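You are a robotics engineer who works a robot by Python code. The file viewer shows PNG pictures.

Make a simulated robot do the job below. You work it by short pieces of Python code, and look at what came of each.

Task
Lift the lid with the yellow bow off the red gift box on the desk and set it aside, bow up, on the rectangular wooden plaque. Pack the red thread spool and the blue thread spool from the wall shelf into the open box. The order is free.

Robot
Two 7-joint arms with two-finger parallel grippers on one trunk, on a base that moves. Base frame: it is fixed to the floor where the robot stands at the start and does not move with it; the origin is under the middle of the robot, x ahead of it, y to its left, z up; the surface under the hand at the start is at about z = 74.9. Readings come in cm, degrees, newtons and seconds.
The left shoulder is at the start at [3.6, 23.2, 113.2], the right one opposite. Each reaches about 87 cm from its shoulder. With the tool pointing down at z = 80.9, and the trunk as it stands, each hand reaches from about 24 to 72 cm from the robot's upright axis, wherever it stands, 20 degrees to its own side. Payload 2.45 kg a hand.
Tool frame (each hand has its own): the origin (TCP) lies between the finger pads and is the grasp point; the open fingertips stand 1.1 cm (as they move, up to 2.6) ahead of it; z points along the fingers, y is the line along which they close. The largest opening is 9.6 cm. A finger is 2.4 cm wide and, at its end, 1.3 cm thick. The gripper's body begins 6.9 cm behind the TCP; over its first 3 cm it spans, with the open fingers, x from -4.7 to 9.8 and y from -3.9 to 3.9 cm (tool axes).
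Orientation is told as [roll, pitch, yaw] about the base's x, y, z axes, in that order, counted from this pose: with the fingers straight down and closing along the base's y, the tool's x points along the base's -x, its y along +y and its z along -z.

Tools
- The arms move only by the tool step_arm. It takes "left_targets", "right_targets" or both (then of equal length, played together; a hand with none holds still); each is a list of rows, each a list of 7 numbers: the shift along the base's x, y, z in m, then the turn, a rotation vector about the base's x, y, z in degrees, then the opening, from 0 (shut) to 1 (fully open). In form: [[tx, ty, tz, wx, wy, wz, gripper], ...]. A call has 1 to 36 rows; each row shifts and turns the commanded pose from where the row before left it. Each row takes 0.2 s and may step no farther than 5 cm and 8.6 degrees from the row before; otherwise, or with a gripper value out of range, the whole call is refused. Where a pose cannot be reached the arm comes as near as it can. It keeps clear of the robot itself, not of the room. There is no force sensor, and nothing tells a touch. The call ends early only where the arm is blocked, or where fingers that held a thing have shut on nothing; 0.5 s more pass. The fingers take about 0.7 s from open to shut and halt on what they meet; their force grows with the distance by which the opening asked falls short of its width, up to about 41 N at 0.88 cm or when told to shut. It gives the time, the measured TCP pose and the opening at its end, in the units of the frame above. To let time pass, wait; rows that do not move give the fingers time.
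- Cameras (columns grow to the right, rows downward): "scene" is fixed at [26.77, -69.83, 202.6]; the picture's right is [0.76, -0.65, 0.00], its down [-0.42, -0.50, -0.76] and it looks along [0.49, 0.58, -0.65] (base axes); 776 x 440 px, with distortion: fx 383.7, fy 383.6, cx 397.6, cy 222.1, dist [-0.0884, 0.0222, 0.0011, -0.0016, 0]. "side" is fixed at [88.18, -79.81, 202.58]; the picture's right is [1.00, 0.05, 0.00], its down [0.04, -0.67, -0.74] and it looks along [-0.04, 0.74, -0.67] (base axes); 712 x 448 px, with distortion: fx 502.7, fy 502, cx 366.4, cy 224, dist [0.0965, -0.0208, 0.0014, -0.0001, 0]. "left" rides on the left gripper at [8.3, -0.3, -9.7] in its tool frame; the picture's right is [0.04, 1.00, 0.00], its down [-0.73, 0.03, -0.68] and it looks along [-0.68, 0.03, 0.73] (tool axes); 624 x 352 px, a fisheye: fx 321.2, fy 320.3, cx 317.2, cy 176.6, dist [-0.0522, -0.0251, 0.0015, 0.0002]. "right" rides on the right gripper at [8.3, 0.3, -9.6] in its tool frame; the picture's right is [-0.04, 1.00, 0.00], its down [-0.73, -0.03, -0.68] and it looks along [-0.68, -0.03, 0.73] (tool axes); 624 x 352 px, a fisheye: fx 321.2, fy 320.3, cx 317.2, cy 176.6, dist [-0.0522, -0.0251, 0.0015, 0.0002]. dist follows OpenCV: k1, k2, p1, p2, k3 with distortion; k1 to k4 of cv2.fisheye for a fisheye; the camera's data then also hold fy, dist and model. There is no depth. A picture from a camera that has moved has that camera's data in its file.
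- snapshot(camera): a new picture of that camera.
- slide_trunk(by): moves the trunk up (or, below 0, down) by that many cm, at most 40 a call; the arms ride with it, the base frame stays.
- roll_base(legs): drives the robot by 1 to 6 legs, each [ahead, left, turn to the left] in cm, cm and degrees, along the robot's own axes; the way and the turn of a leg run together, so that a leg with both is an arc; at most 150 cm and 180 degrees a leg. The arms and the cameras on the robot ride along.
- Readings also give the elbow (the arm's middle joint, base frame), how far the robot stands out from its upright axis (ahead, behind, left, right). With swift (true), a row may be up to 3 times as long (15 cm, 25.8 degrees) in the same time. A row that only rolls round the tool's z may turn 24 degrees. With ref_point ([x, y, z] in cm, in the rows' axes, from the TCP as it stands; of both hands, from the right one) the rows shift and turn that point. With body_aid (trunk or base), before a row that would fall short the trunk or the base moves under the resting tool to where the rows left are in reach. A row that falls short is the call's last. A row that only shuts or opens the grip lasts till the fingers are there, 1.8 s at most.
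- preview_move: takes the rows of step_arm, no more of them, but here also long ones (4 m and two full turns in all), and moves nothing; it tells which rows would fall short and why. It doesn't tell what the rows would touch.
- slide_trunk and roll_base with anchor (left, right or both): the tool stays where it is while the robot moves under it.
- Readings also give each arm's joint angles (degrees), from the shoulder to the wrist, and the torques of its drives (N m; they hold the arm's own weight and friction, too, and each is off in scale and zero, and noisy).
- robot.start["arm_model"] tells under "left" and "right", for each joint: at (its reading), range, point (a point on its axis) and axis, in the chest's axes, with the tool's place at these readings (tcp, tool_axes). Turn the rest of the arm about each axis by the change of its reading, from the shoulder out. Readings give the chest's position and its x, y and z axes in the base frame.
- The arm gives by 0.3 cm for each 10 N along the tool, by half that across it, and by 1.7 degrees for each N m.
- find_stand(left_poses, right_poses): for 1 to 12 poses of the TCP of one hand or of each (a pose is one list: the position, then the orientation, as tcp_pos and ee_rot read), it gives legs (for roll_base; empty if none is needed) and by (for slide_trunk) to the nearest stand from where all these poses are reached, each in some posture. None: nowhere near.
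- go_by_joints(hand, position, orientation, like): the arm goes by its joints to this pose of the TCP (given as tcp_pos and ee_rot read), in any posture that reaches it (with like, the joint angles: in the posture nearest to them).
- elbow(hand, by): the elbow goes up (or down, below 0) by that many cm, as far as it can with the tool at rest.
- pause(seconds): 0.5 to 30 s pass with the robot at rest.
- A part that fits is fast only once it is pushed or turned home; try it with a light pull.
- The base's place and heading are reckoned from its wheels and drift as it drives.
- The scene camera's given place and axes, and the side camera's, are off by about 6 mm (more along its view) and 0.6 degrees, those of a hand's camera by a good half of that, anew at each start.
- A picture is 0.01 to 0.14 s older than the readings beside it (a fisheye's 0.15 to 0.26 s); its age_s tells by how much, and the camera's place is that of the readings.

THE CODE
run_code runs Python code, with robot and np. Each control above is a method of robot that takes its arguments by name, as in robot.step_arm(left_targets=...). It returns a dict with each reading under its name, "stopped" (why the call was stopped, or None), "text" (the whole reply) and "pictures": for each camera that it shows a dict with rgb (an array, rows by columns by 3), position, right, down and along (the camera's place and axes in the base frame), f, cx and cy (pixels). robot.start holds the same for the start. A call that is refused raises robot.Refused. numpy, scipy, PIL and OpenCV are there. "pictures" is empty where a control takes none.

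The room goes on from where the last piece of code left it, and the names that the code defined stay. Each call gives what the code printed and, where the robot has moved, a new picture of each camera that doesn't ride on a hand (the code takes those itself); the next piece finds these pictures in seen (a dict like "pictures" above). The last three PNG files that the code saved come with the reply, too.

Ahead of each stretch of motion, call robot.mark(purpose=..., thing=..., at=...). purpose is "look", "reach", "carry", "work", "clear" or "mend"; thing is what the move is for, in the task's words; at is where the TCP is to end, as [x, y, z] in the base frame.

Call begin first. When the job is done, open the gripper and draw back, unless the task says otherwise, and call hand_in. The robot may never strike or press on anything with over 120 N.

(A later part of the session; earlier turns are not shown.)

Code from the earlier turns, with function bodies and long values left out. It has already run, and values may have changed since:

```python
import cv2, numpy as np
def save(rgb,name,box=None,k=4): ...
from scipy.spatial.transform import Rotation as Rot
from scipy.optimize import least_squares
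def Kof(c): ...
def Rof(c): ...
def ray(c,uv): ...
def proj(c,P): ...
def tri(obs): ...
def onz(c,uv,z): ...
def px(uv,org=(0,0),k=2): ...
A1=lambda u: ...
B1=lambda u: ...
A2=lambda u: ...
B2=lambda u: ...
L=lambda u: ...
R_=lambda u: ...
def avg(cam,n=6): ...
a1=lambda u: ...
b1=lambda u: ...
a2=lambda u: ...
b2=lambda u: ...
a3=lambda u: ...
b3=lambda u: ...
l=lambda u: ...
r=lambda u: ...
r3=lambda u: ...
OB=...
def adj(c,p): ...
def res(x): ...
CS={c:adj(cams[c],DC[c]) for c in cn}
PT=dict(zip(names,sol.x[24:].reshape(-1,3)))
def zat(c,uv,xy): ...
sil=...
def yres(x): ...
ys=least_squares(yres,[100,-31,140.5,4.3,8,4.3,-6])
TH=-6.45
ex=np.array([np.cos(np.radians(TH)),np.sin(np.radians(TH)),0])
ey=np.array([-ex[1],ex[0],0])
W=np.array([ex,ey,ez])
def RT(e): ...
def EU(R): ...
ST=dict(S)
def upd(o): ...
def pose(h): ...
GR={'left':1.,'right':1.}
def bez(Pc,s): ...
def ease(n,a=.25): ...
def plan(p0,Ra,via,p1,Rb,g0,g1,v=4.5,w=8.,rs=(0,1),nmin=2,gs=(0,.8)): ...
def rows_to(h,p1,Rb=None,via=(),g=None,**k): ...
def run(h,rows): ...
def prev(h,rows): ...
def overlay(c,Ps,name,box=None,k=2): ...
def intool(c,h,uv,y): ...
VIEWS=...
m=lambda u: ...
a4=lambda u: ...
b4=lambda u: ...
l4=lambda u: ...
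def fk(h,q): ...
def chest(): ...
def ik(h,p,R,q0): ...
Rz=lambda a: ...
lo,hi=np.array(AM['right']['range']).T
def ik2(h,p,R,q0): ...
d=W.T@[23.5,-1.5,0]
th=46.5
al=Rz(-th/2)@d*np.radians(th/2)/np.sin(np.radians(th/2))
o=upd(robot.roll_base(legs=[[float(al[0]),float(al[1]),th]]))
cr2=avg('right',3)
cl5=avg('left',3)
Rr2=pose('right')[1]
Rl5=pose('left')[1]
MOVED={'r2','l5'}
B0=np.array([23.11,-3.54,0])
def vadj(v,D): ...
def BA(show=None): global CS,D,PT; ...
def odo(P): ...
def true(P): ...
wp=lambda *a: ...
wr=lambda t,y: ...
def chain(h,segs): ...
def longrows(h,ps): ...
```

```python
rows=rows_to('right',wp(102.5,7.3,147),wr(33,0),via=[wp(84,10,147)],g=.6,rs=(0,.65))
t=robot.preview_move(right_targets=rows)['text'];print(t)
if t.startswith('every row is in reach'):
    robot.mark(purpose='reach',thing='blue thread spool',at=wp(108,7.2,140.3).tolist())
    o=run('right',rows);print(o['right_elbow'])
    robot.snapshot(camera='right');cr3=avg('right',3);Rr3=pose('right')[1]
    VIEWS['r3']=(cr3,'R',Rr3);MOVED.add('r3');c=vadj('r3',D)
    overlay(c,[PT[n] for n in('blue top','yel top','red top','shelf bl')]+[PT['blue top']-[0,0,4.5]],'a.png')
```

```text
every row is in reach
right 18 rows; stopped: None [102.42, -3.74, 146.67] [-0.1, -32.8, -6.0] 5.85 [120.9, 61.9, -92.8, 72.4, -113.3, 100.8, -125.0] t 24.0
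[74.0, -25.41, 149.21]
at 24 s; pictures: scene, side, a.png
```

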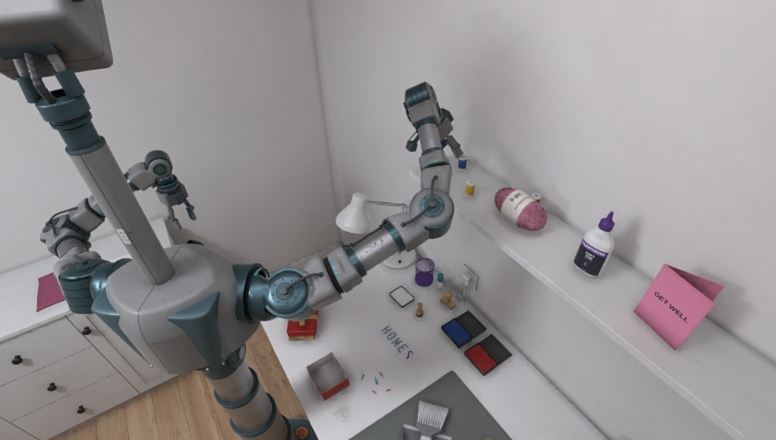

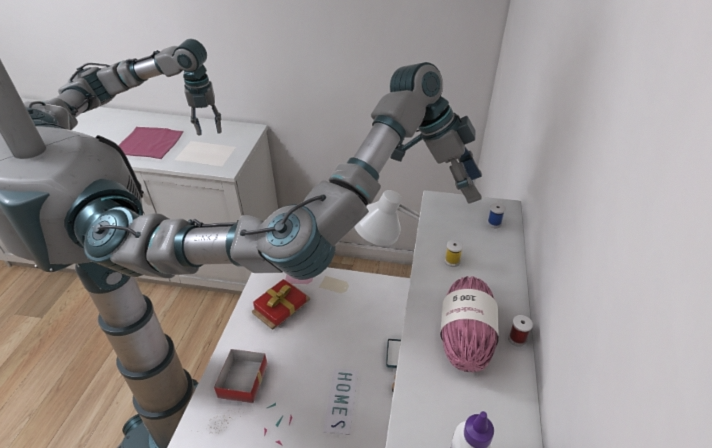

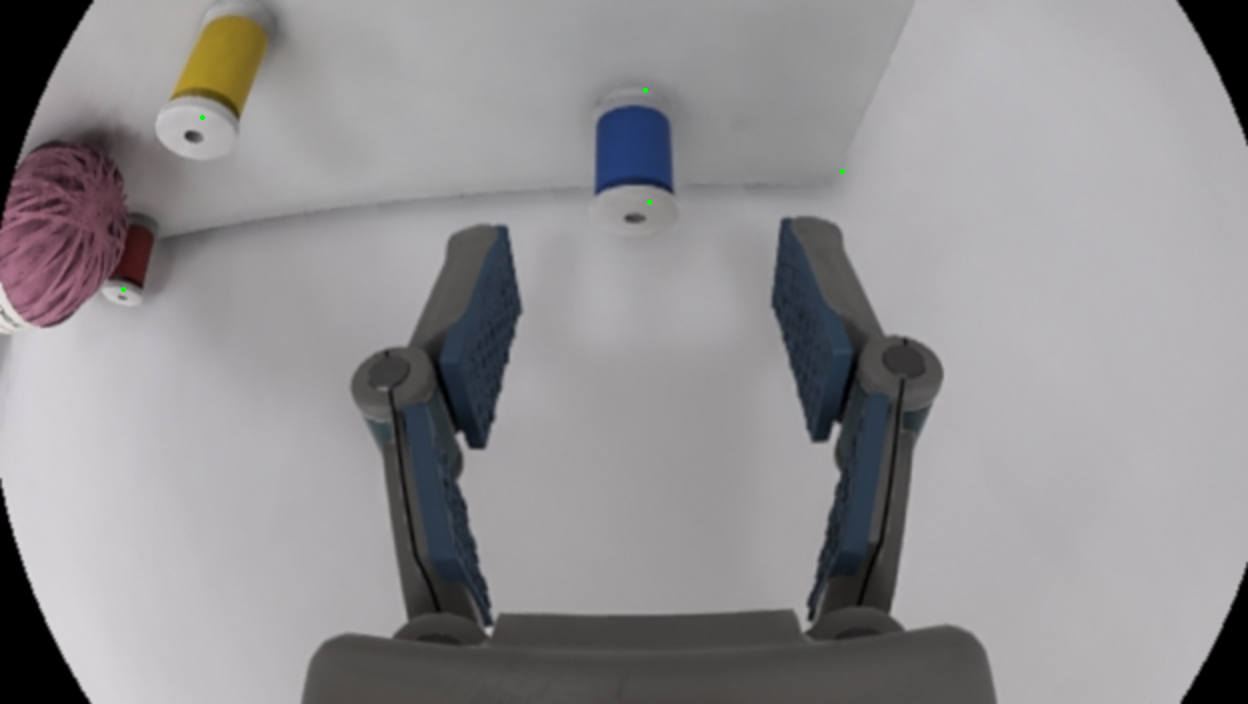

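```python
for n,u in {'blue top':(635,217),'yel top':(193,136),'red top':(122,297),'shelf bl':(836,183)}.items():OB[n].append(('r3',px(u)))
SH=['blue top','yel top','red top','shelf bl','shelf fl','knot']
BA(SH);c=CS['r3']
b=PT['blue top']
print('rim',[W@onz(c,px(u),b[2]) for u in[(590,216),(680,216)]])
print('thread',[W@zat(c,px(u),b[:2]) for u in[(596,160),(673,160)]])
print('bottom front',zat(c,px((634,88)),(b-1.45*ex)[:2]), 'thread ends',zat(c,px((634,105)),(b-1.3*ex)[:2]),zat(c,px((634,184)),(b-1.45*ex)[:2]))
print('wall foot',[W@onz(c,px(u),PT['shelf bl'][2]) for u in[(760,184),(520,191),(300,212),(165,237)]])
def circ(P,r,n=16):a=np.arange(n)*2*np.pi/n;return list(P+r*np.c_[np.cos(a),np.sin(a),0*a])
overlay(c,circ(b,1.45)+circ(b-[0,0,4.5],1.45),'a.png',(270,30,370,130),8)
sil2=[(CS['sd'] if i<17 else CS['sc'],u) for i,(_,u) in enumerate(sil)]+[(c,px(u)) for u in[(65,142),(105,152),(124,185),(129,225),(112,275),(75,315),(40,328),(10,334)]]
sil0=sil;sil=sil2;ys=least_squares(yres,ys.x);print(ys.x,W@ys.x[:3],np.array(yres(ys.x)))
save(c['rgb'],'b.png',(0,50,120,180),7)
p,R=pose('right');p=true(p);R=Rz(D['odo'][2])@R
s2=avg('side',4);s2=dict(CS['sd'],rgb=s2['rgb'])
overlay(s2,[p+R@v for v in np.array([[1.2,-2.93,2.3],[-1.2,-2.93,2.3],[8.3,.3,-9.6],[2.7,-3.9,-6.9],[-2.7,-3.9,-6.9],[-4.7,-1.8,-6.9]])],'c.png',(380,90,510,230),7)
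```

```text
43.325117582815665 {'sc': array([-0.03, -0.94,  0.9 ,  0.05,  0.48, -0.2 ]), 'sd': array([ 0.43, -0.08,  0.1 ,  0.38, -0.11,  0.59]), 'L': array([-0.35,  0.09,  0.24,  0.01,  0.1 ,  0.1 ]), 'R': array([-0.13, -0.09,  0.05,  0.29,  0.16, -0.12]), 'odo': array([ 0.3 , -0.18, -0.33])}
blue top [108.61  -5.43 141.44] [108.54   6.81 141.44] [0.3, 0.2, 0.2]
yel top [ 99.99 -16.12 141.44] [101.17  -4.79 141.44] [0.1, 0.1, 0.0]
red top [108.85 -32.   141.4 ] [111.75 -19.57 141.4 ] [0.2, 0.1, 0.4]
shelf fl [ 95.41   4.39 136.96] [ 94.31  15.08 136.96] [0.3, 0.2]
shelf bl [115.13   2.43 136.93] [114.13  15.35 136.93] [1.1, 0.3, 0.3]
knot [49.62 -5.44 82.48] [49.92  0.17 82.48] [0.2, 0.3, 0.2, 0.4, 0.2]
rim [array([108.38,   5.41, 141.44]), array([108.55,   8.19, 141.44])]
thread [array([108.42,   5.57, 139.35]), array([108.48,   8.06, 139.4 ])]
bottom front [107.18  -5.2  137.4 ] thread ends [107.33  -5.23 138.  ] [107.17  -5.25 141.08]
wall foot [array([114.44,  12.01, 136.93]), array([114.48,   1.72, 136.93]), array([114.29,  -9.37, 136.93]), array([114.35, -19.65, 136.93])]
[101.11 -32.16 141.03   4.33   8.31   4.32  -6.95] [104.08 -20.59 141.03] [ 0.02  0.01 -0.04  0.18 -0.11  0.07  0.08  0.08 -0.01 -0.02  0.01 -0.05
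  0.04 -0.2   0.05 -0.02  0.    0.14 -0.09 -0.12  0.03  0.08  0.02 -0.21
 -0.08 -0.07  0.   -0.15  0.01  0.22  0.05 -0.06  0.07 -0.09  0.05 -0.06
  0.01  0.06  0.03 -0.21 -0.05  0.26]
at 24 s; pictures: a.png, b.png, c.png
```

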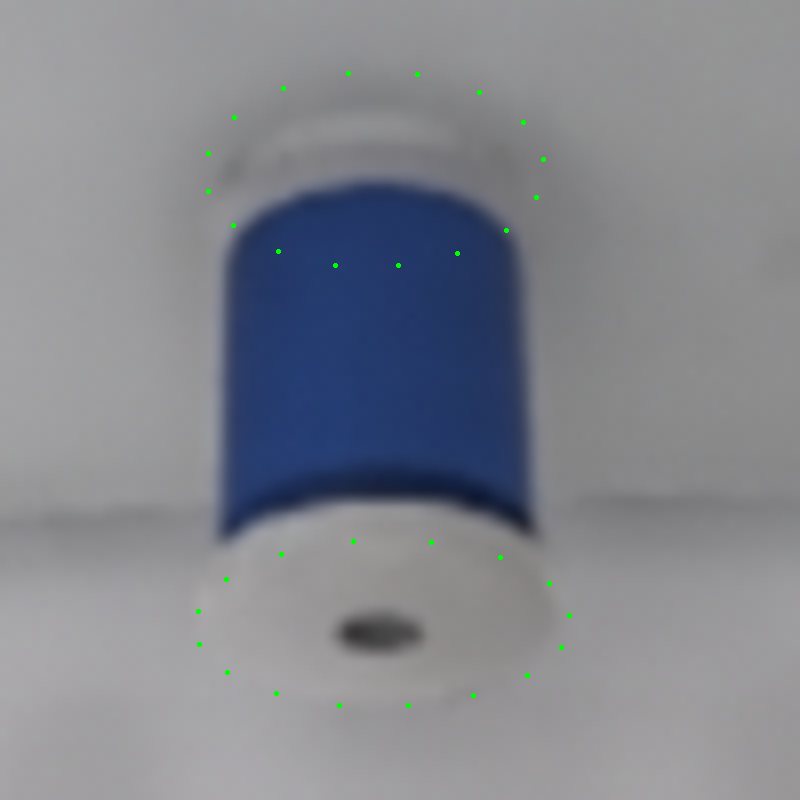

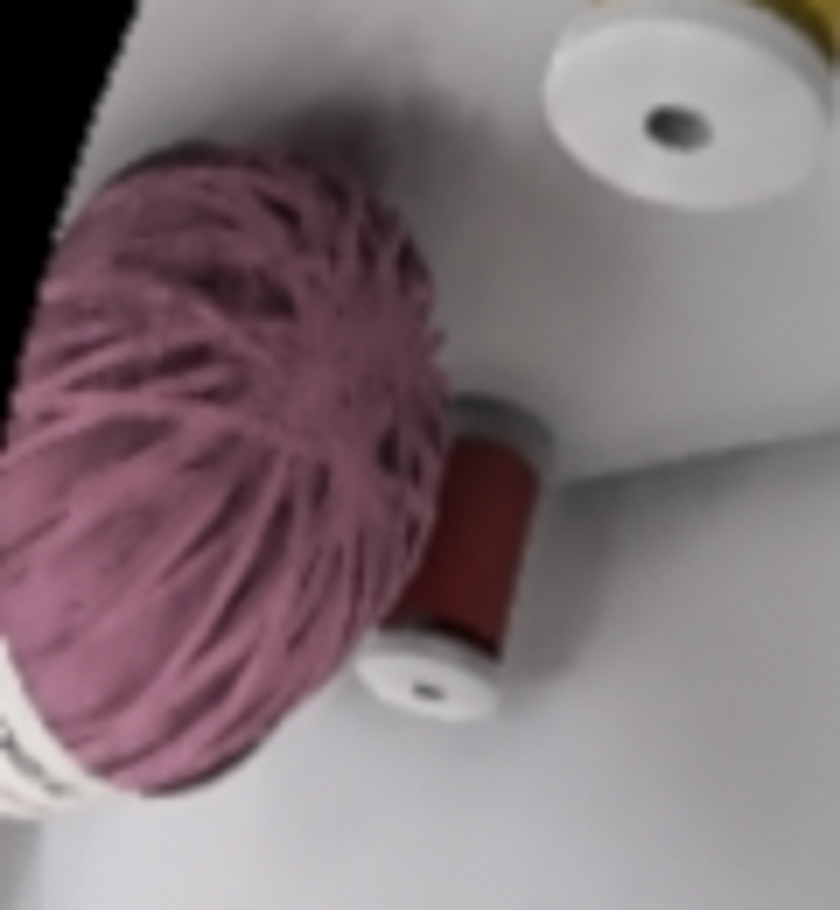

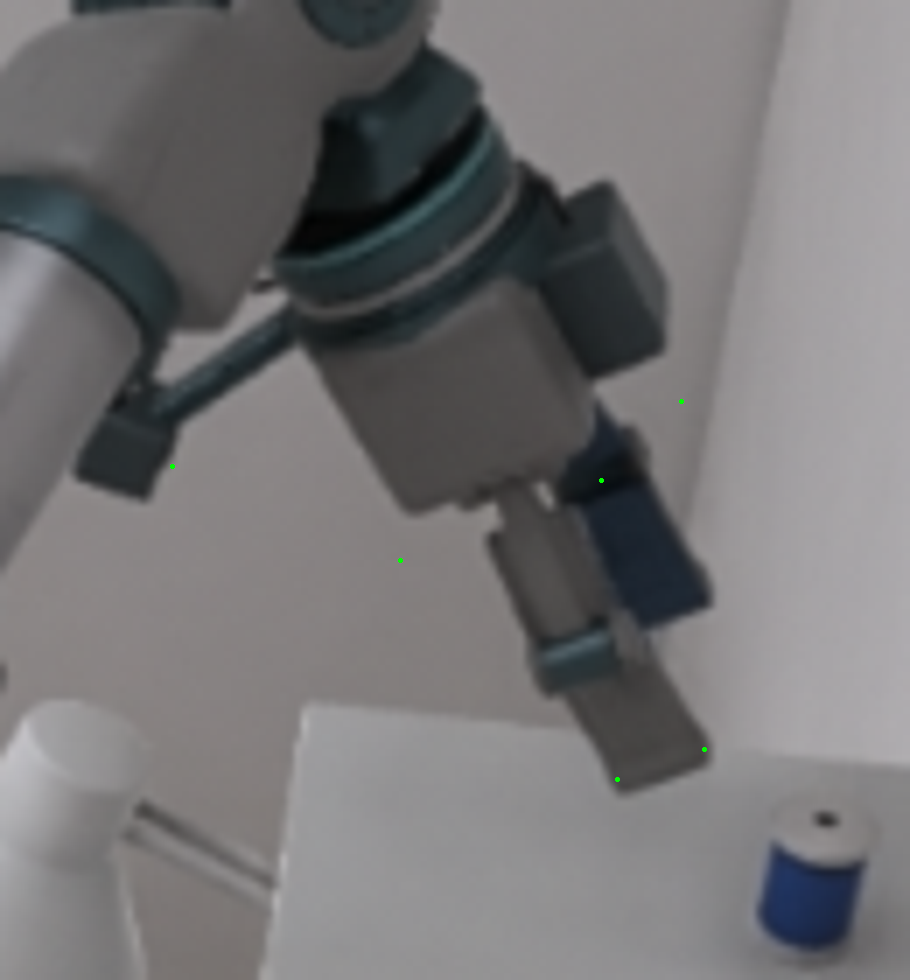

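```python
Rb=wr(30,0);PB=wp(108.5,6.81,140.0)-Rb[:,2]*1.0
robot.mark(purpose='reach',thing='blue thread spool',at=PB.tolist())
o=run('right',rows_to('right',PB,Rb,via=[PB-Rb[:,2]*4],g=.55,v=2.5)+[[0,0,0,0,0,0,.18]])
PBg,RBg=pose('right');print(W@true(PBg))
c=avg('right',3);save(c['rgb'],'a.png',None,2);crb=c
s2=avg('side',3);save(s2['rgb'],'b.png',(400,110,530,250),7)
```

```text
right 5 rows; stopped: None [107.46, -4.86, 141.21] [0.2, -30.1, -6.3] 2.69 [114.4, 60.5, -93.3, 60.9, -112.1, 92.2, -131.0] t 26.7
[107.69   6.62 141.21]
at 27 s; pictures: scene, side, a.png, b.png
```

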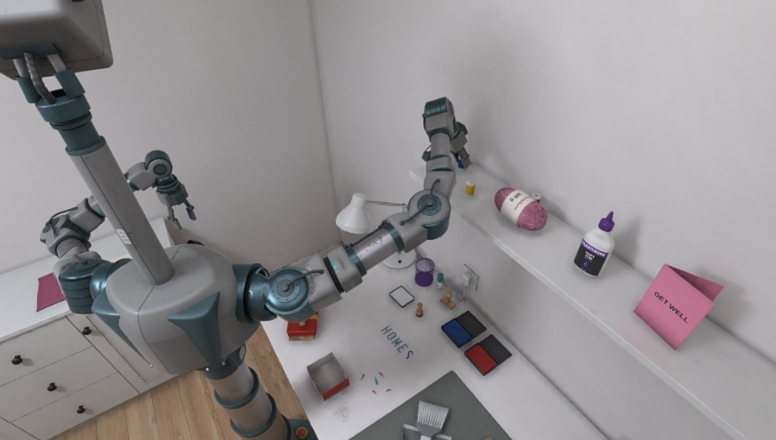

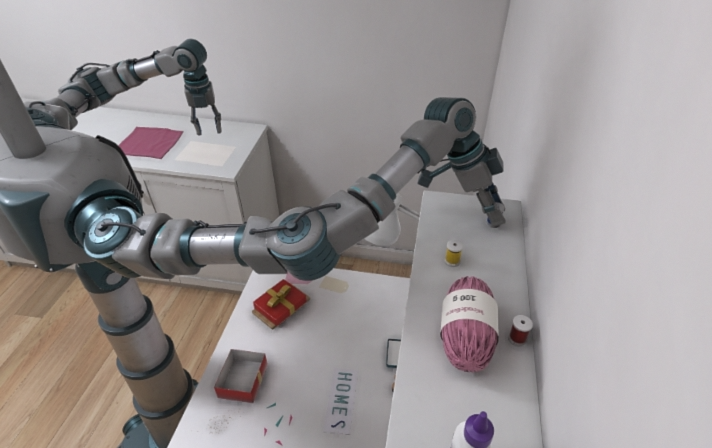

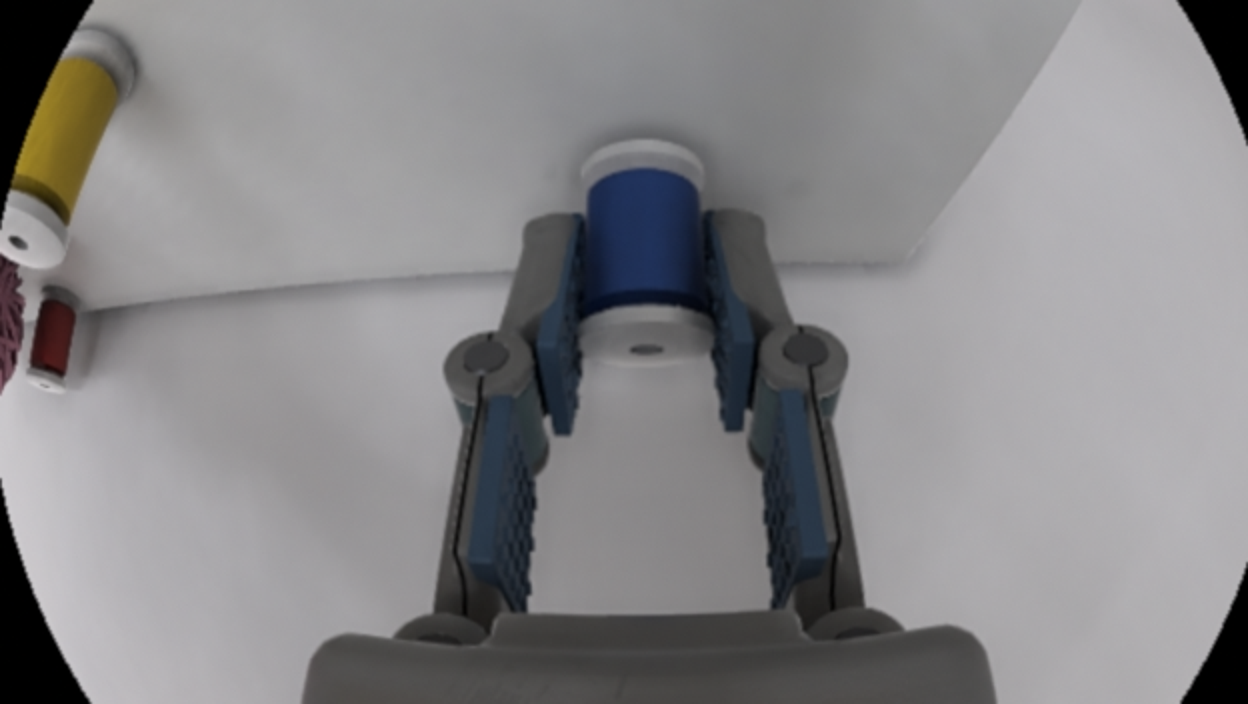

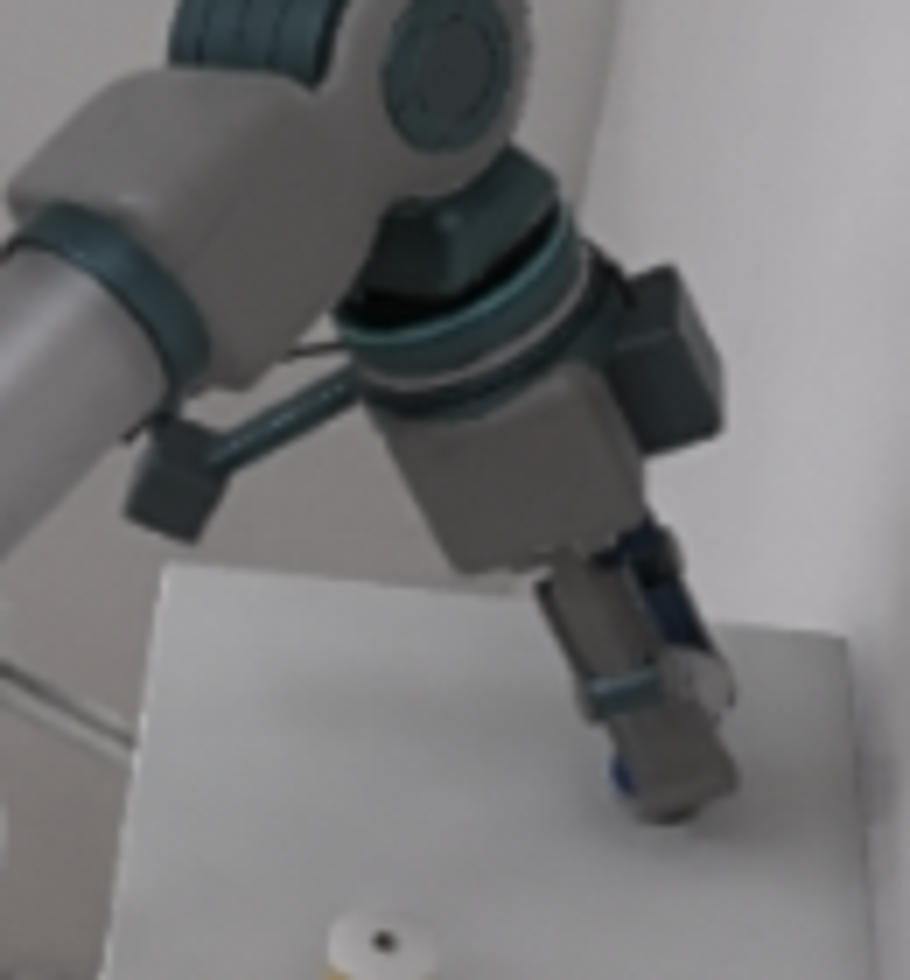

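```python
def fresh(): 
    o=robot.snapshot(camera='right');upd(o);return o
o=fresh();print(list(o.keys())[:6]);PBg,RBg=pose('right');print(W@true(PBg))
VIEWS['r4']=(crb,'R',RBg);MOVED.add('r4')
for n,u in {'yel top':(18,242),'red top':(45,385),'shelf bl':(907,262)}.items():OB[n].append(('r4',px(u)))
BA(SH);c=CS['r4']
b=zat(c,px((646,349)),PT['blue top'][:2]);print('blue now',W@b,'bottom',zat(c,px((643,139)),(b-1.38*ex)[:2]))
print('box floor',zat(CS['sd'],px((262,660),(190,250),6),[45.3,.75]),zat(CS['sc'],px((440,628),(270,270),7),[54.85,-.05]))
Rp=wr(30,-90);PA=wp(49.85,-1.5,86.5)
rows=rows_to('right',PA,Rp,via=[wp(107,6.6,153),wp(76,6,153),wp(84,4,135),wp(70,1,100),wp(50,-1.5,101)],rs=(.2,.92),v=4.9)
pp=pose('right')[0]+np.cumsum(np.array(rows)[:,:3],0)*100;print(len(rows),np.array([W@true(p) for p in pp]).round(1))
prev('right',rows[:36])
```

```text
['stopped', 'text', 'taken', 'pictures']
[107.69   6.62 141.21]
48.237072334616926 {'sc': array([-0.06, -0.8 ,  0.93, -0.  ,  0.47, -0.2 ]), 'sd': array([ 0.28,  0.04,  0.14,  0.34, -0.18,  0.59]), 'L': array([-0.36,  0.1 ,  0.25,  0.02,  0.1 ,  0.09]), 'R': array([-0.19, -0.08,  0.03,  0.29,  0.23, -0.15]), 'odo': array([ 0.32, -0.22, -0.3 ])}
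blue top [108.52  -5.41 141.53] [108.44   6.82 141.53] [0.4, 0.1, 0.4]
yel top [ 99.88 -16.08 141.52] [101.06  -4.75 141.52] [0.0, 0.2, 1.8, 1.5]
red top [108.74 -31.94 141.46] [111.64 -19.52 141.46] [0.3, 0.1, 1.0, 1.1]
shelf fl [ 95.31   4.36 137.05] [ 94.22  15.04 137.05] [0.2, 0.2]
shelf bl [115.02   2.39 137.02] [114.02  15.3  137.02] [1.2, 0.2, 0.5, 0.2]
knot [49.62 -5.43 82.49] [49.92  0.18 82.49] [0.2, 0.2, 0.2, 0.4, 0.2]
blue now [108.44   6.64 141.6 ] bottom [107.14  -5.36 137.34]
box floor [45.15  0.67 75.03] [54.75 -0.01 75.28]
31 [[107.6   6.6 141.8]
 [107.4   6.6 142.7]
 [106.9   6.6 143.8]
 [105.9   6.6 145. ]
 [104.4   6.5 146.2]
 [102.2   6.4 147.1]
 [ 99.5   6.3 147.6]
 [ 96.7   6.1 147.5]
 [ 93.8   5.9 146.7]
 [ 91.1   5.6 145.3]
 [ 88.4   5.3 143.3]
 [ 85.9   5.  140.8]
 [ 83.5   4.6 137.8]
 [ 81.1   4.1 134.5]
 [ 78.8   3.7 130.8]
 [ 76.5   3.2 126.9]
 [ 74.1   2.7 122.9]
 [ 71.7   2.2 118.9]
 [ 69.1   1.7 114.9]
 [ 66.5   1.2 111.1]
 [ 63.8   0.7 107.5]
 [ 61.1   0.2 104.1]
 [ 58.5  -0.3 101. ]
 [ 56.   -0.6  98.1]
 [ 53.7  -1.   95.5]
 [ 52.1  -1.2  93.3]
 [ 51.   -1.4  91.4]
 [ 50.3  -1.4  89.7]
 [ 50.   -1.5  88.3]
 [ 49.9  -1.5  87.2]
 [ 49.8  -1.5  86.5]]
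every row is in reach
at 27 s; pictures: scene, side
```

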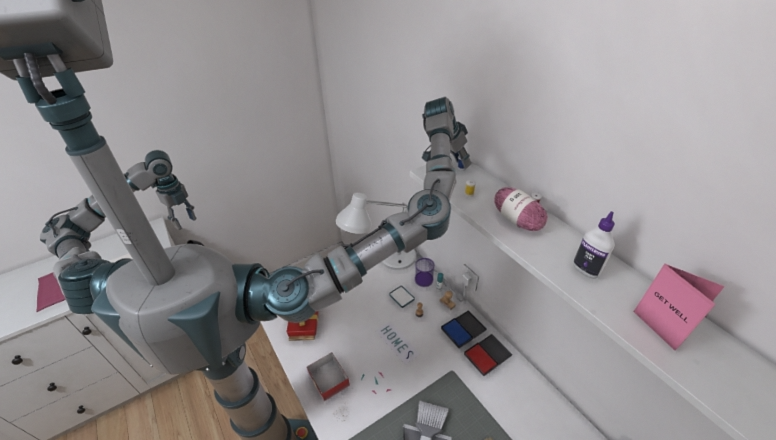

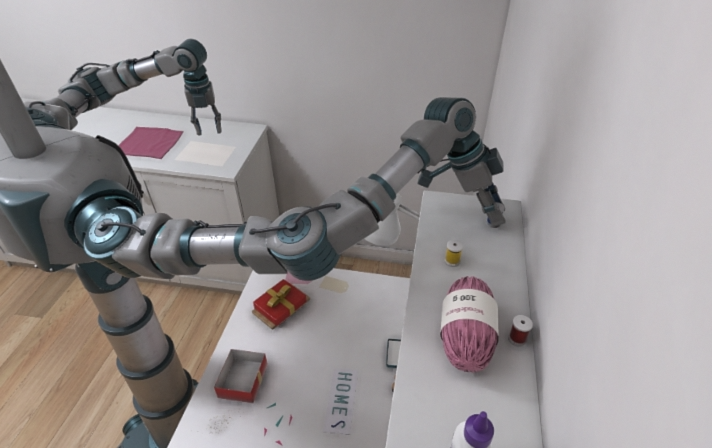

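```python
robot.mark(purpose='carry',thing='blue thread spool',at=wp(49.85,-1.5,79.1).tolist())
o=run('right',rows);print(W@true(pose('right')[0]),o['right_elbow'],o['chest position'])
robot.snapshot(camera='right')
def hv(name='tmp'):
    c=avg('right',3);VIEWS[name]=(c,'R',pose('right')[1]);MOVED.add(name);return vadj(name,D)
c=hv('r5')
BXp=[tri([(CS['sc'],px(a,(270,270),7)),(CS['sd'],px(b,(190,250),6))])[0] for a,b in [((433,576),(452,620)),((256,680),(245,595)),((366,873),(146,825)),((550,757),(366,855))]]
print([W@b for b in BXp])
overlay(c,BXp+circ(W.T@[49.85,-2.3,75.1],1.4),'a.png')
s2=avg('side',3);save(s2['rgb'],'b.png',(170,260,330,420),6)
```

```text
right 31 rows; stopped: None [49.33, -6.53, 86.63] [-0.1, -30.3, -96.0] 2.69 [59.0, 34.9, -125.1, 112.1, -113.3, 74.5, 53.2] t 34.0
[50.09 -1.27 86.63] [71.46, -11.6, 123.37] [23.51, -3.04, 139.74]
[array([54.72,  6.28, 80.  ]), array([44.73,  5.96, 80.04]), array([44.95, -5.89, 79.94]), array([54.95, -5.67, 80.  ])]
at 34 s; pictures: scene, side, a.png, b.png
```

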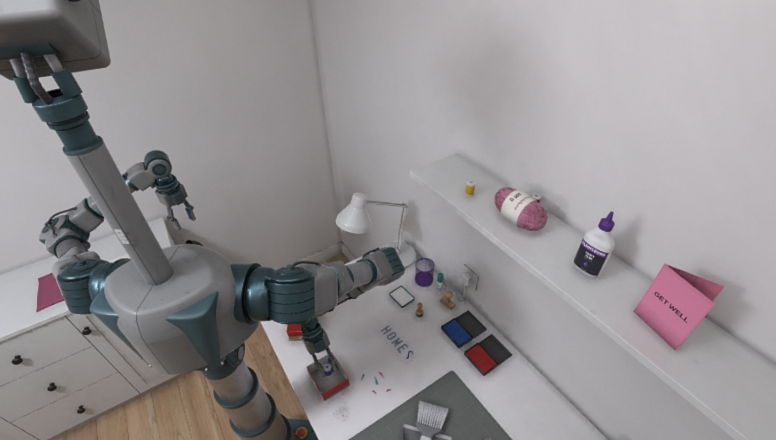

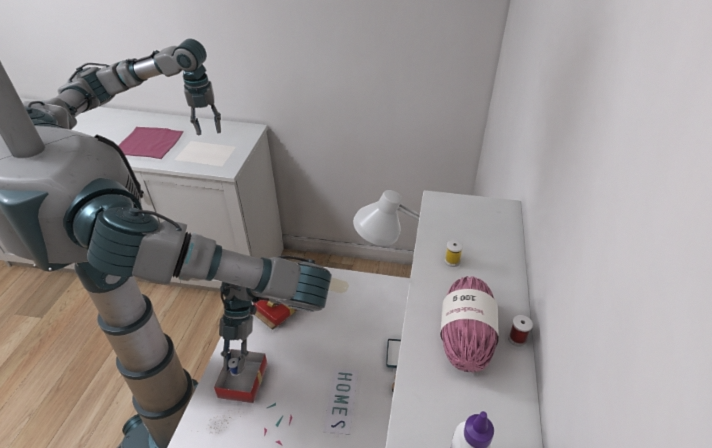

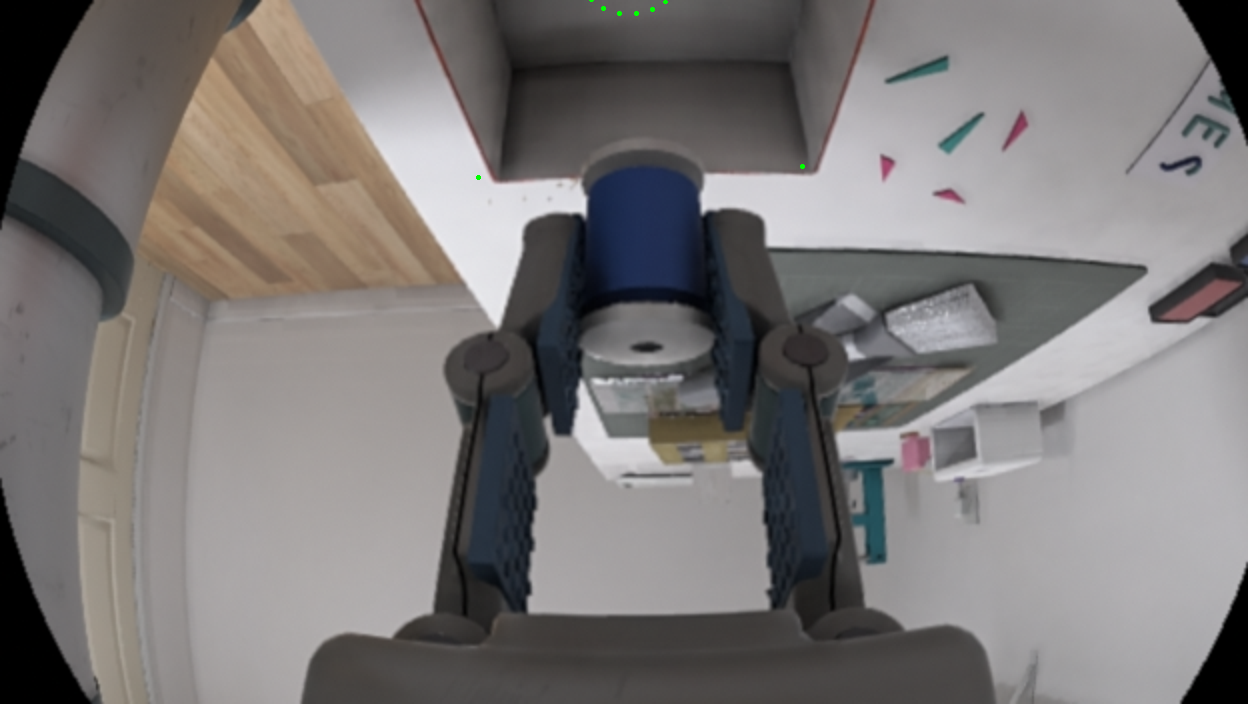

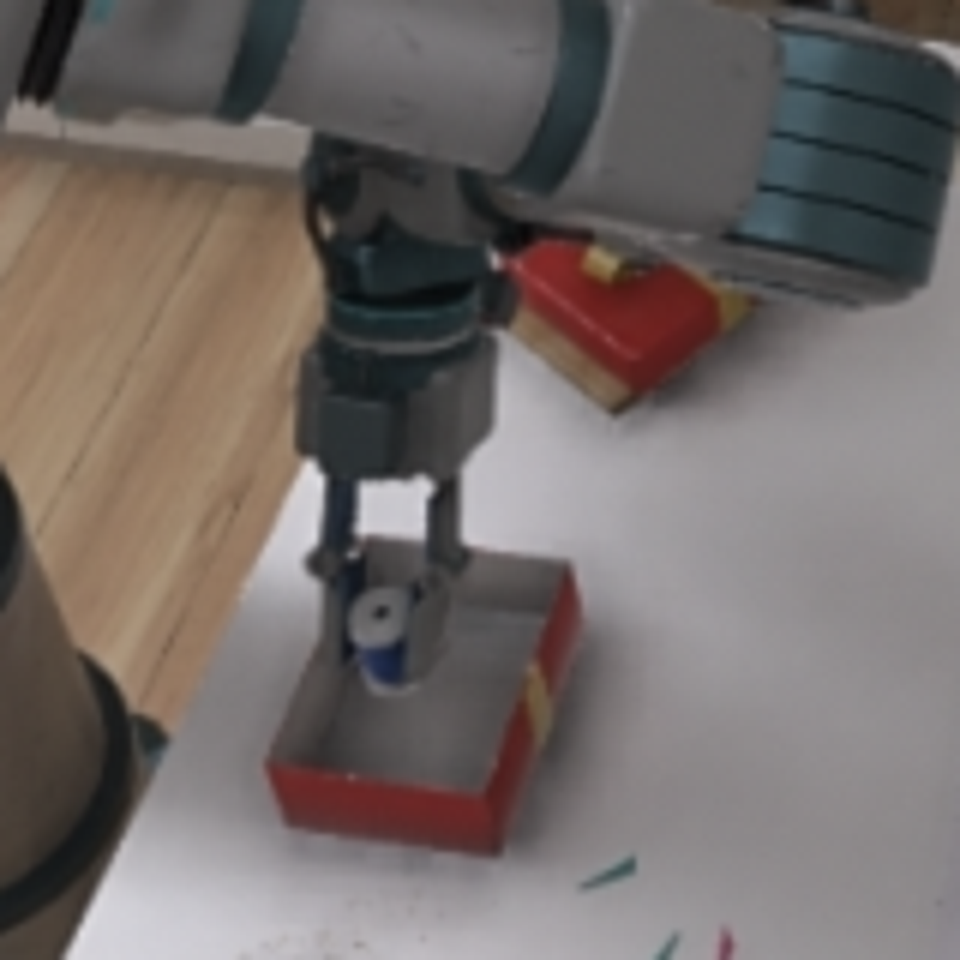

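```python
OB['box nr']=[('sc',px((366,873),(270,270),7)),('sd',px((146,825),(190,250),6)),('r5',px((496,182))),('cr',px((114,180),(330,60),4))]
OB['box fr']=[('sc',px((550,757),(270,270),7)),('sd',px((366,855),(190,250),6)),('r5',px((818,172))),('cr',px((72,457),(330,60),4))]
for n,u in {'T conf2':(924,67),'T conf4':(958,135),'T conf3':(1016,129),'T conf':(949,195),'T conf5':(887,165),'T mat':(1147,268)}.items():OB[n].append(('r5',px(u)))
BA(SH+['box nr','box fr','T conf2','T conf']);c=CS['r5']
print('floor',zat(c,px((512,68)),(PT['box nr']+.15*ex+.15*ey)[:2]),zat(c,px((790,61)),(PT['box fr']-.15*ex+.15*ey)[:2]))
p,R=pose('right');pt=true(p);print(W@pt)
b=tri([(c,px((646,347))),(CS['sd'],px((381,612),(170,260),6))]);print(b,W@b[0])
bb=pt-.75*ey;print('top',zat(c,px((646,347)),bb[:2]),'bottom',zat(c,px((643,137)),(bb+1.38*ey)[:2]))
```

```text
54.24198479524551 {'sc': array([-0.03, -1.35,  0.53,  0.21,  0.37, -0.06]), 'sd': array([ 0.06, -0.38, -0.12,  0.54, -0.33,  0.63]), 'L': array([-0.36,  0.18,  0.18,  0.06,  0.05,  0.02]), 'R': array([-0.18, -0.33, -0.01,  0.24,  0.17, -0.35]), 'odo': array([ 0.17,  0.01, -0.42])}
blue top [108.43  -5.56 141.53] [108.37   6.65 141.53] [0.3, 0.1, 0.2]
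yel top [ 99.77 -16.3  141.52] [100.97  -4.99 141.52] [0.1, 0.2, 1.5, 2.4]
red top [108.64 -32.18 141.49] [111.57 -19.78 141.49] [0.1, 0.1, 1.0, 1.2]
shelf fl [ 95.23   4.22 137.05] [ 94.16  14.89 137.05] [0.4, 0.2]
shelf bl [114.94   2.29 137.01] [113.96  15.18 137.01] [1.0, 0.2, 0.4, 0.3]
T conf [ 63.09 -22.01  74.94] [ 65.16 -14.79  74.94] [0.1, 0.3, 0.5, 0.2, 0.4, 0.2]
T conf2 [ 59.26 -12.32  74.91] [60.27 -5.59 74.91] [0.2, 0.1, 0.5, 0.4, 0.3, 0.2]
knot [49.7  -5.52 82.44] [50.    0.1  82.44] [0.3, 0.1, 0.1, 0.4, 0.2]
box nr [ 44.14 -10.98  80.05] [45.09 -5.96 80.05] [0.5, 0.1, 0.1, 0.4]
box fr [ 54.11 -11.87  80.05] [55.1  -5.72 80.05] [0.2, 0.1, 0.4, 0.7]
floor [ 44.25 -10.83  75.22] [ 53.93 -11.72  75.33]
[49.92 -1.11 86.63]
(array([49.27, -7.48, 86.87]), [0.09, 0.09]) [49.8  -1.89 86.87]
top [49.19 -7.43 86.91] bottom [49.38 -6.06 82.66]
at 34 s; pictures: none, as the robot has not moved
```

```python
P1=wp(50.0,-1.5,79.25)
robot.mark(purpose='carry',thing='blue thread spool',at=P1.tolist())
o=run('right',rows_to('right',P1,wr(30.1,-90),v=2.2));print(W@true(pose('right')[0]),o['right_joint torques'])
c=hv();save(c['rgb'],'a.png',None,2)
s2=avg('side',3);save(s2['rgb'],'b.png',(190,310,300,420),8)
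```

```text
right 5 rows; stopped: None [49.48, -6.92, 79.45] [0.2, -30.2, -96.3] 2.69 [51.6, 30.4, -125.2, 97.5, -115.3, 68.6, 47.9] t 35.3
[50.11 -1.48 79.45] [9.14, 2.24, 5.2, 2.36, -0.24, -0.43, -0.33]
at 35 s; pictures: scene, side, a.png, b.png
```

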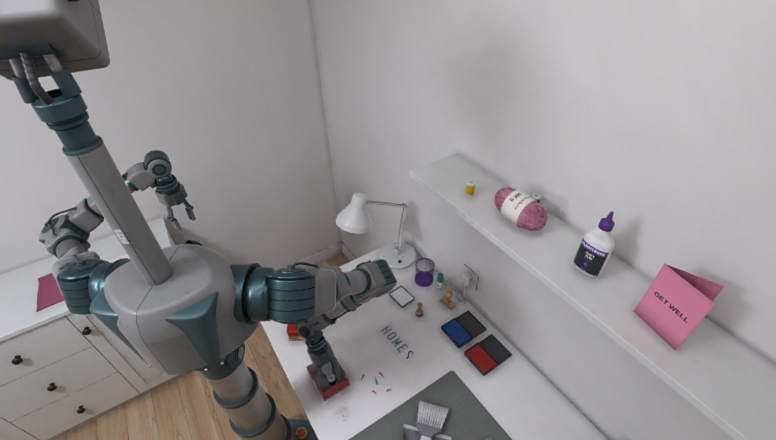

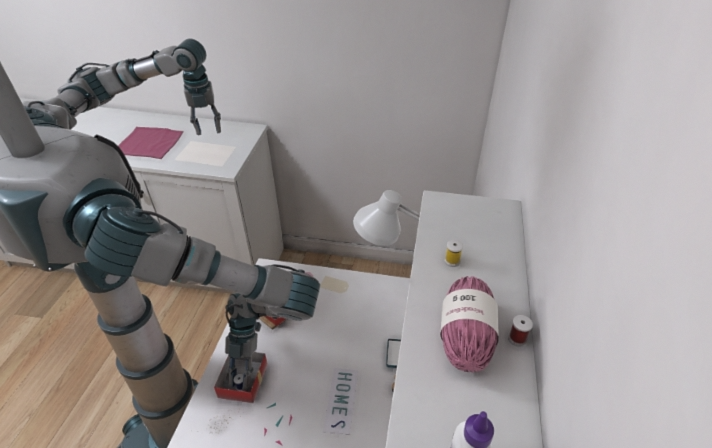

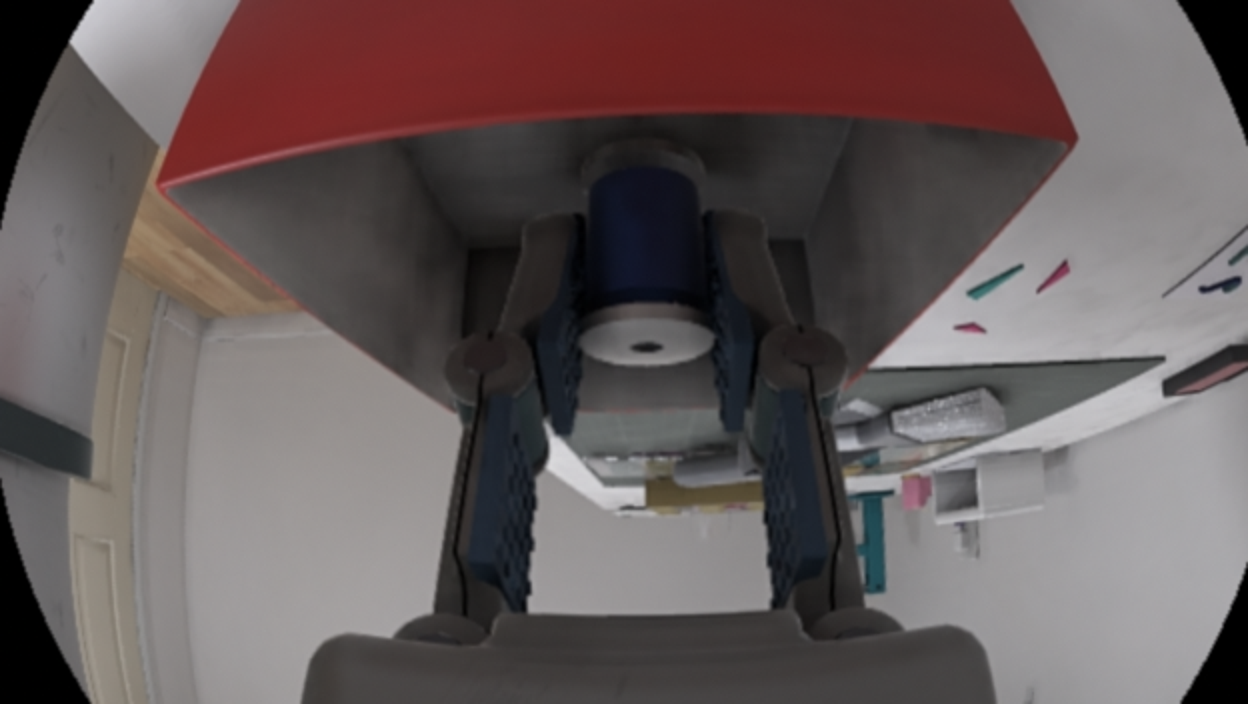

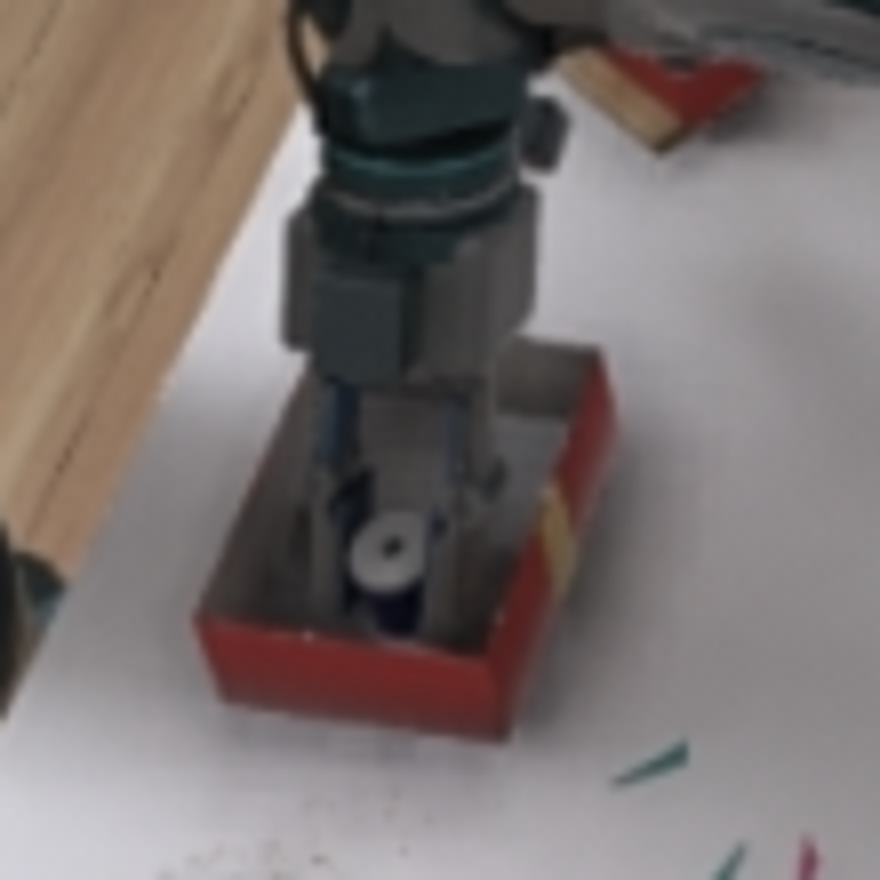

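```python
o=run('right',[[0,0,-.002,0,0,0,.18]]);print(o['right_joint torques'])
P2=wp(50.3,-1.2,87)
robot.mark(purpose='clear',thing='blue thread spool',at=P2.tolist())
p,R=pose('right')
o=run('right',[[0,0,0,0,0,0,.46]]+plan(p,R,[],P2,R,.46,.46,v=3.5))
s2=avg('side',3);save(s2['rgb'],'b.png',(190,310,300,420),8)
c=hv();save(c['rgb'],'a.png',None,2)
def plan2(h,via,p1,ty,g1,v=4.9,w=8.3):
    p0,Ra=pose(h)
    for n in range(3,70):
        s=ease(n,.2);P=bez([p0]+list(via)+[p1],s)
        Rs=[Ra]+[wr(np.interp(x,ty[0],ty[1]),np.interp(x,ty[0],ty[2])) for x in s[1:]]
        dR=np.array([Rot.from_matrix(b@a.T).as_rotvec(degrees=True) for a,b in zip(Rs,Rs[1:])]);dP=np.diff(P,axis=0)
        if np.linalg.norm(dP,axis=1).max()<=v and np.linalg.norm(dR,axis=1).max()<=w:break
    g=GR[h]+(g1-GR[h])*np.clip((s[1:]-.3)/.1,0,1)
    print(n,np.array([W@true(p) for p in P]).round(1).tolist())
    return np.c_[dP/100,dR,g].tolist()
rows=plan2('right',[wp(58,-2,102),wp(83,-6,120),wp(80,-19,162),wp(102,-19.6,154)],wp(108.5,-19.6,150.5),([0,.7,1],[30,37,29],[-90,0,0]),.54)
prev('right',rows)
```

```text
right 1 rows; stopped: None [49.47, -6.9, 79.44] [0.3, -30.5, -96.1] 2.69 [51.5, 30.2, -125.2, 97.3, -115.1, 68.7, 47.7] t 35.8
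[8.1, 1.66, 5.31, 1.2, -0.84, -1.15, -0.31]
right 4 rows; stopped: None [49.65, -7.03, 86.57] [0.1, -29.7, -96.0] 4.44 [58.9, 35.9, -125.2, 112.6, -114.4, 74.3, 53.1] t 37.5
31 [[50.3, -1.6, 86.6], [50.6, -1.6, 87.2], [51.3, -1.6, 88.4], [52.3, -1.7, 90.1], [53.8, -1.9, 92.3], [55.7, -2.2, 95.1], [58.1, -2.7, 98.5], [60.6, -3.3, 102.0], [63.2, -4.0, 105.8], [65.7, -4.8, 109.7], [68.2, -5.8, 113.7], [70.7, -6.8, 117.8], [73.0, -7.8, 121.9], [75.4, -9.0, 126.0], [77.6, -10.1, 129.9], [79.8, -11.3, 133.7], [82.0, -12.4, 137.3], [84.1, -13.5, 140.6], [86.3, -14.6, 143.6], [88.4, -15.5, 146.1], [90.6, -16.4, 148.3], [92.8, -17.2, 150.0], [95.1, -17.9, 151.3], [97.3, -18.4, 152.2], [99.6, -18.9, 152.6], [101.7, -19.2, 152.6], [103.8, -19.4, 152.3], [105.5, -19.5, 151.8], [106.8, -19.6, 151.3], [107.7, -19.6, 150.9], [108.2, -19.6, 150.7], [108.5, -19.6, 150.5]]
right hand would fall short: row 10, 11, 12, 13, 14, 15, 16, 17, 18, 20, 21, 22, 23, 24 (row 10: joint 4 at its end (1 is at the shoulder); short by 2.4 cm and 3.0 degrees; another posture of the arm reaches the last pose; with body_aid the robot looks for a place from which the rows are in reach)
at 37 s; pictures: scene, side, b.png, a.png
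```

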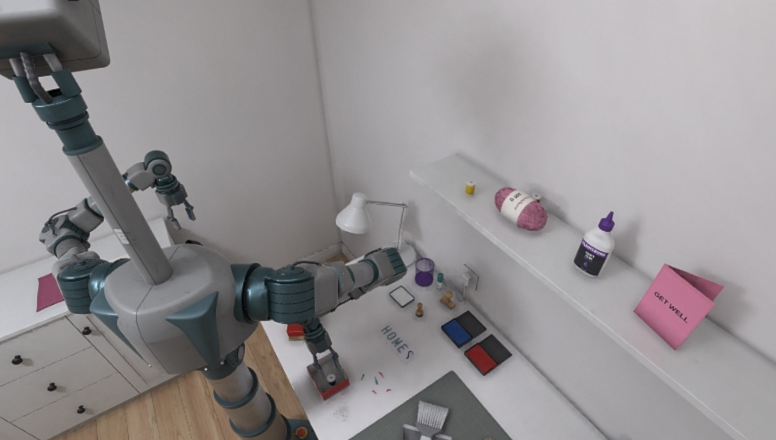

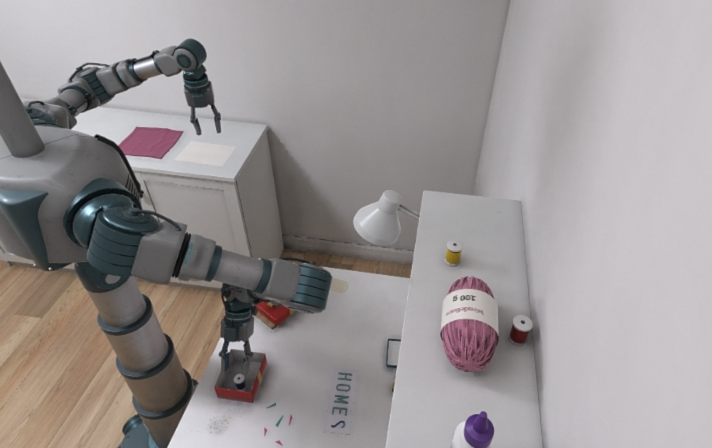

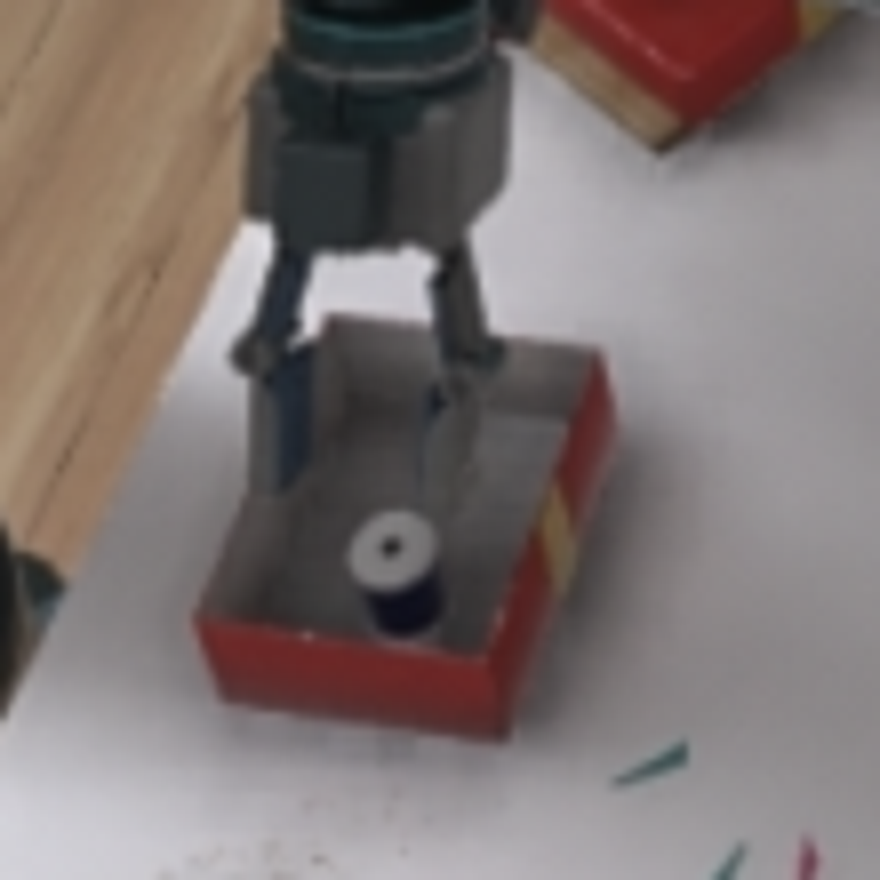

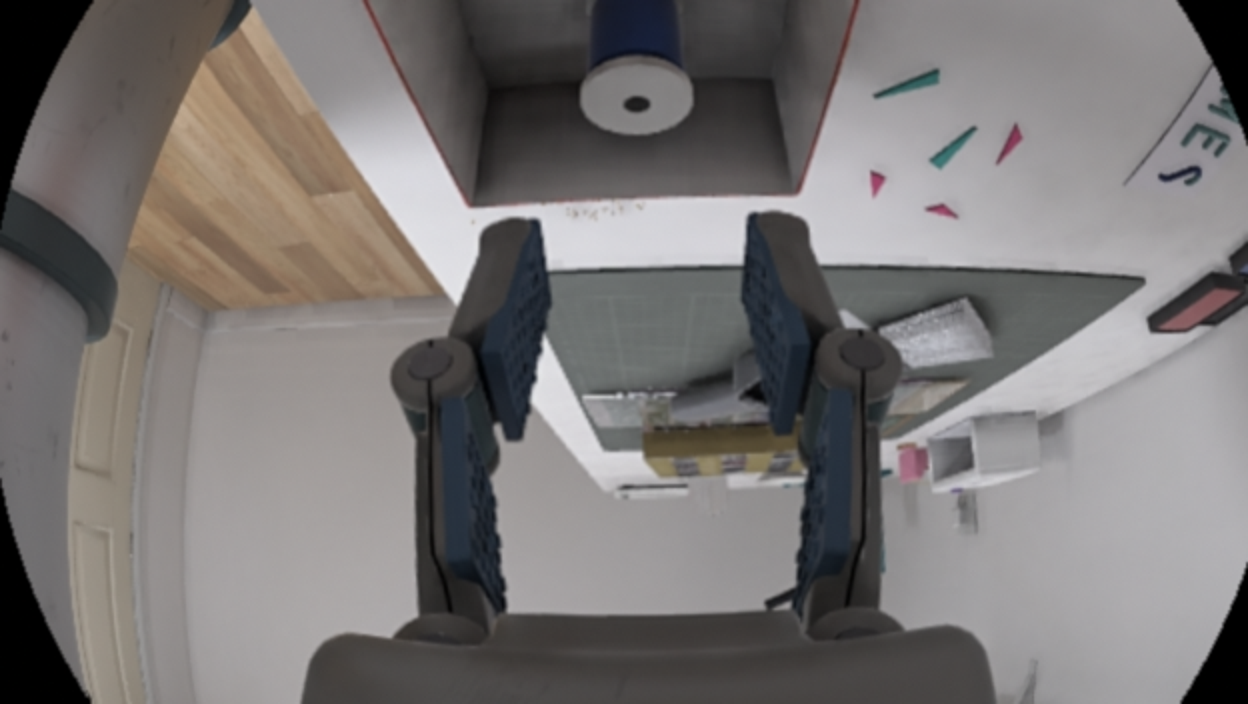

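```python
rows=plan2('right',[wp(68,0,98),wp(100,0,116),wp(74,-15,160),wp(102,-19.6,154)],wp(108.5,-19.6,150.5),([0,.35,.7,.85,1],[30,30,37,35,29],[-90,-62,-10,0,0]),.54)
prev('right',rows)
```

```text
31 [[50.3, -1.6, 86.6], [51.1, -1.5, 87.1], [52.4, -1.4, 87.9], [54.4, -1.3, 89.2], [57.1, -1.1, 91.0], [60.4, -1.1, 93.4], [64.0, -1.1, 96.4], [67.5, -1.3, 99.6], [70.7, -1.6, 103.1], [73.7, -2.1, 106.9], [76.3, -2.7, 110.8], [78.6, -3.5, 114.8], [80.6, -4.4, 119.0], [82.3, -5.4, 123.1], [83.9, -6.6, 127.2], [85.3, -7.8, 131.1], [86.5, -9.0, 134.9], [87.8, -10.3, 138.4], [89.0, -11.6, 141.6], [90.4, -12.9, 144.4], [91.8, -14.1, 146.9], [93.4, -15.2, 148.8], [95.2, -16.2, 150.4], [97.1, -17.1, 151.4], [99.2, -17.9, 152.0], [101.4, -18.6, 152.2], [103.5, -19.1, 152.1], [105.3, -19.3, 151.7], [106.7, -19.5, 151.3], [107.6, -19.6, 150.9], [108.2, -19.6, 150.7], [108.5, -19.6, 150.5]]
right hand would fall short: row 14, 15, 16, 17, 18, 19, 20, 21, 22, 23 (row 14: joint 3, 6 at its end (1 is at the shoulder); short by 0.7 cm and 1.0 degrees; another posture of the arm reaches the last pose; with body_aid the robot looks for a place from which the rows are in reach)
at 37 s; pictures: scene, side
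```

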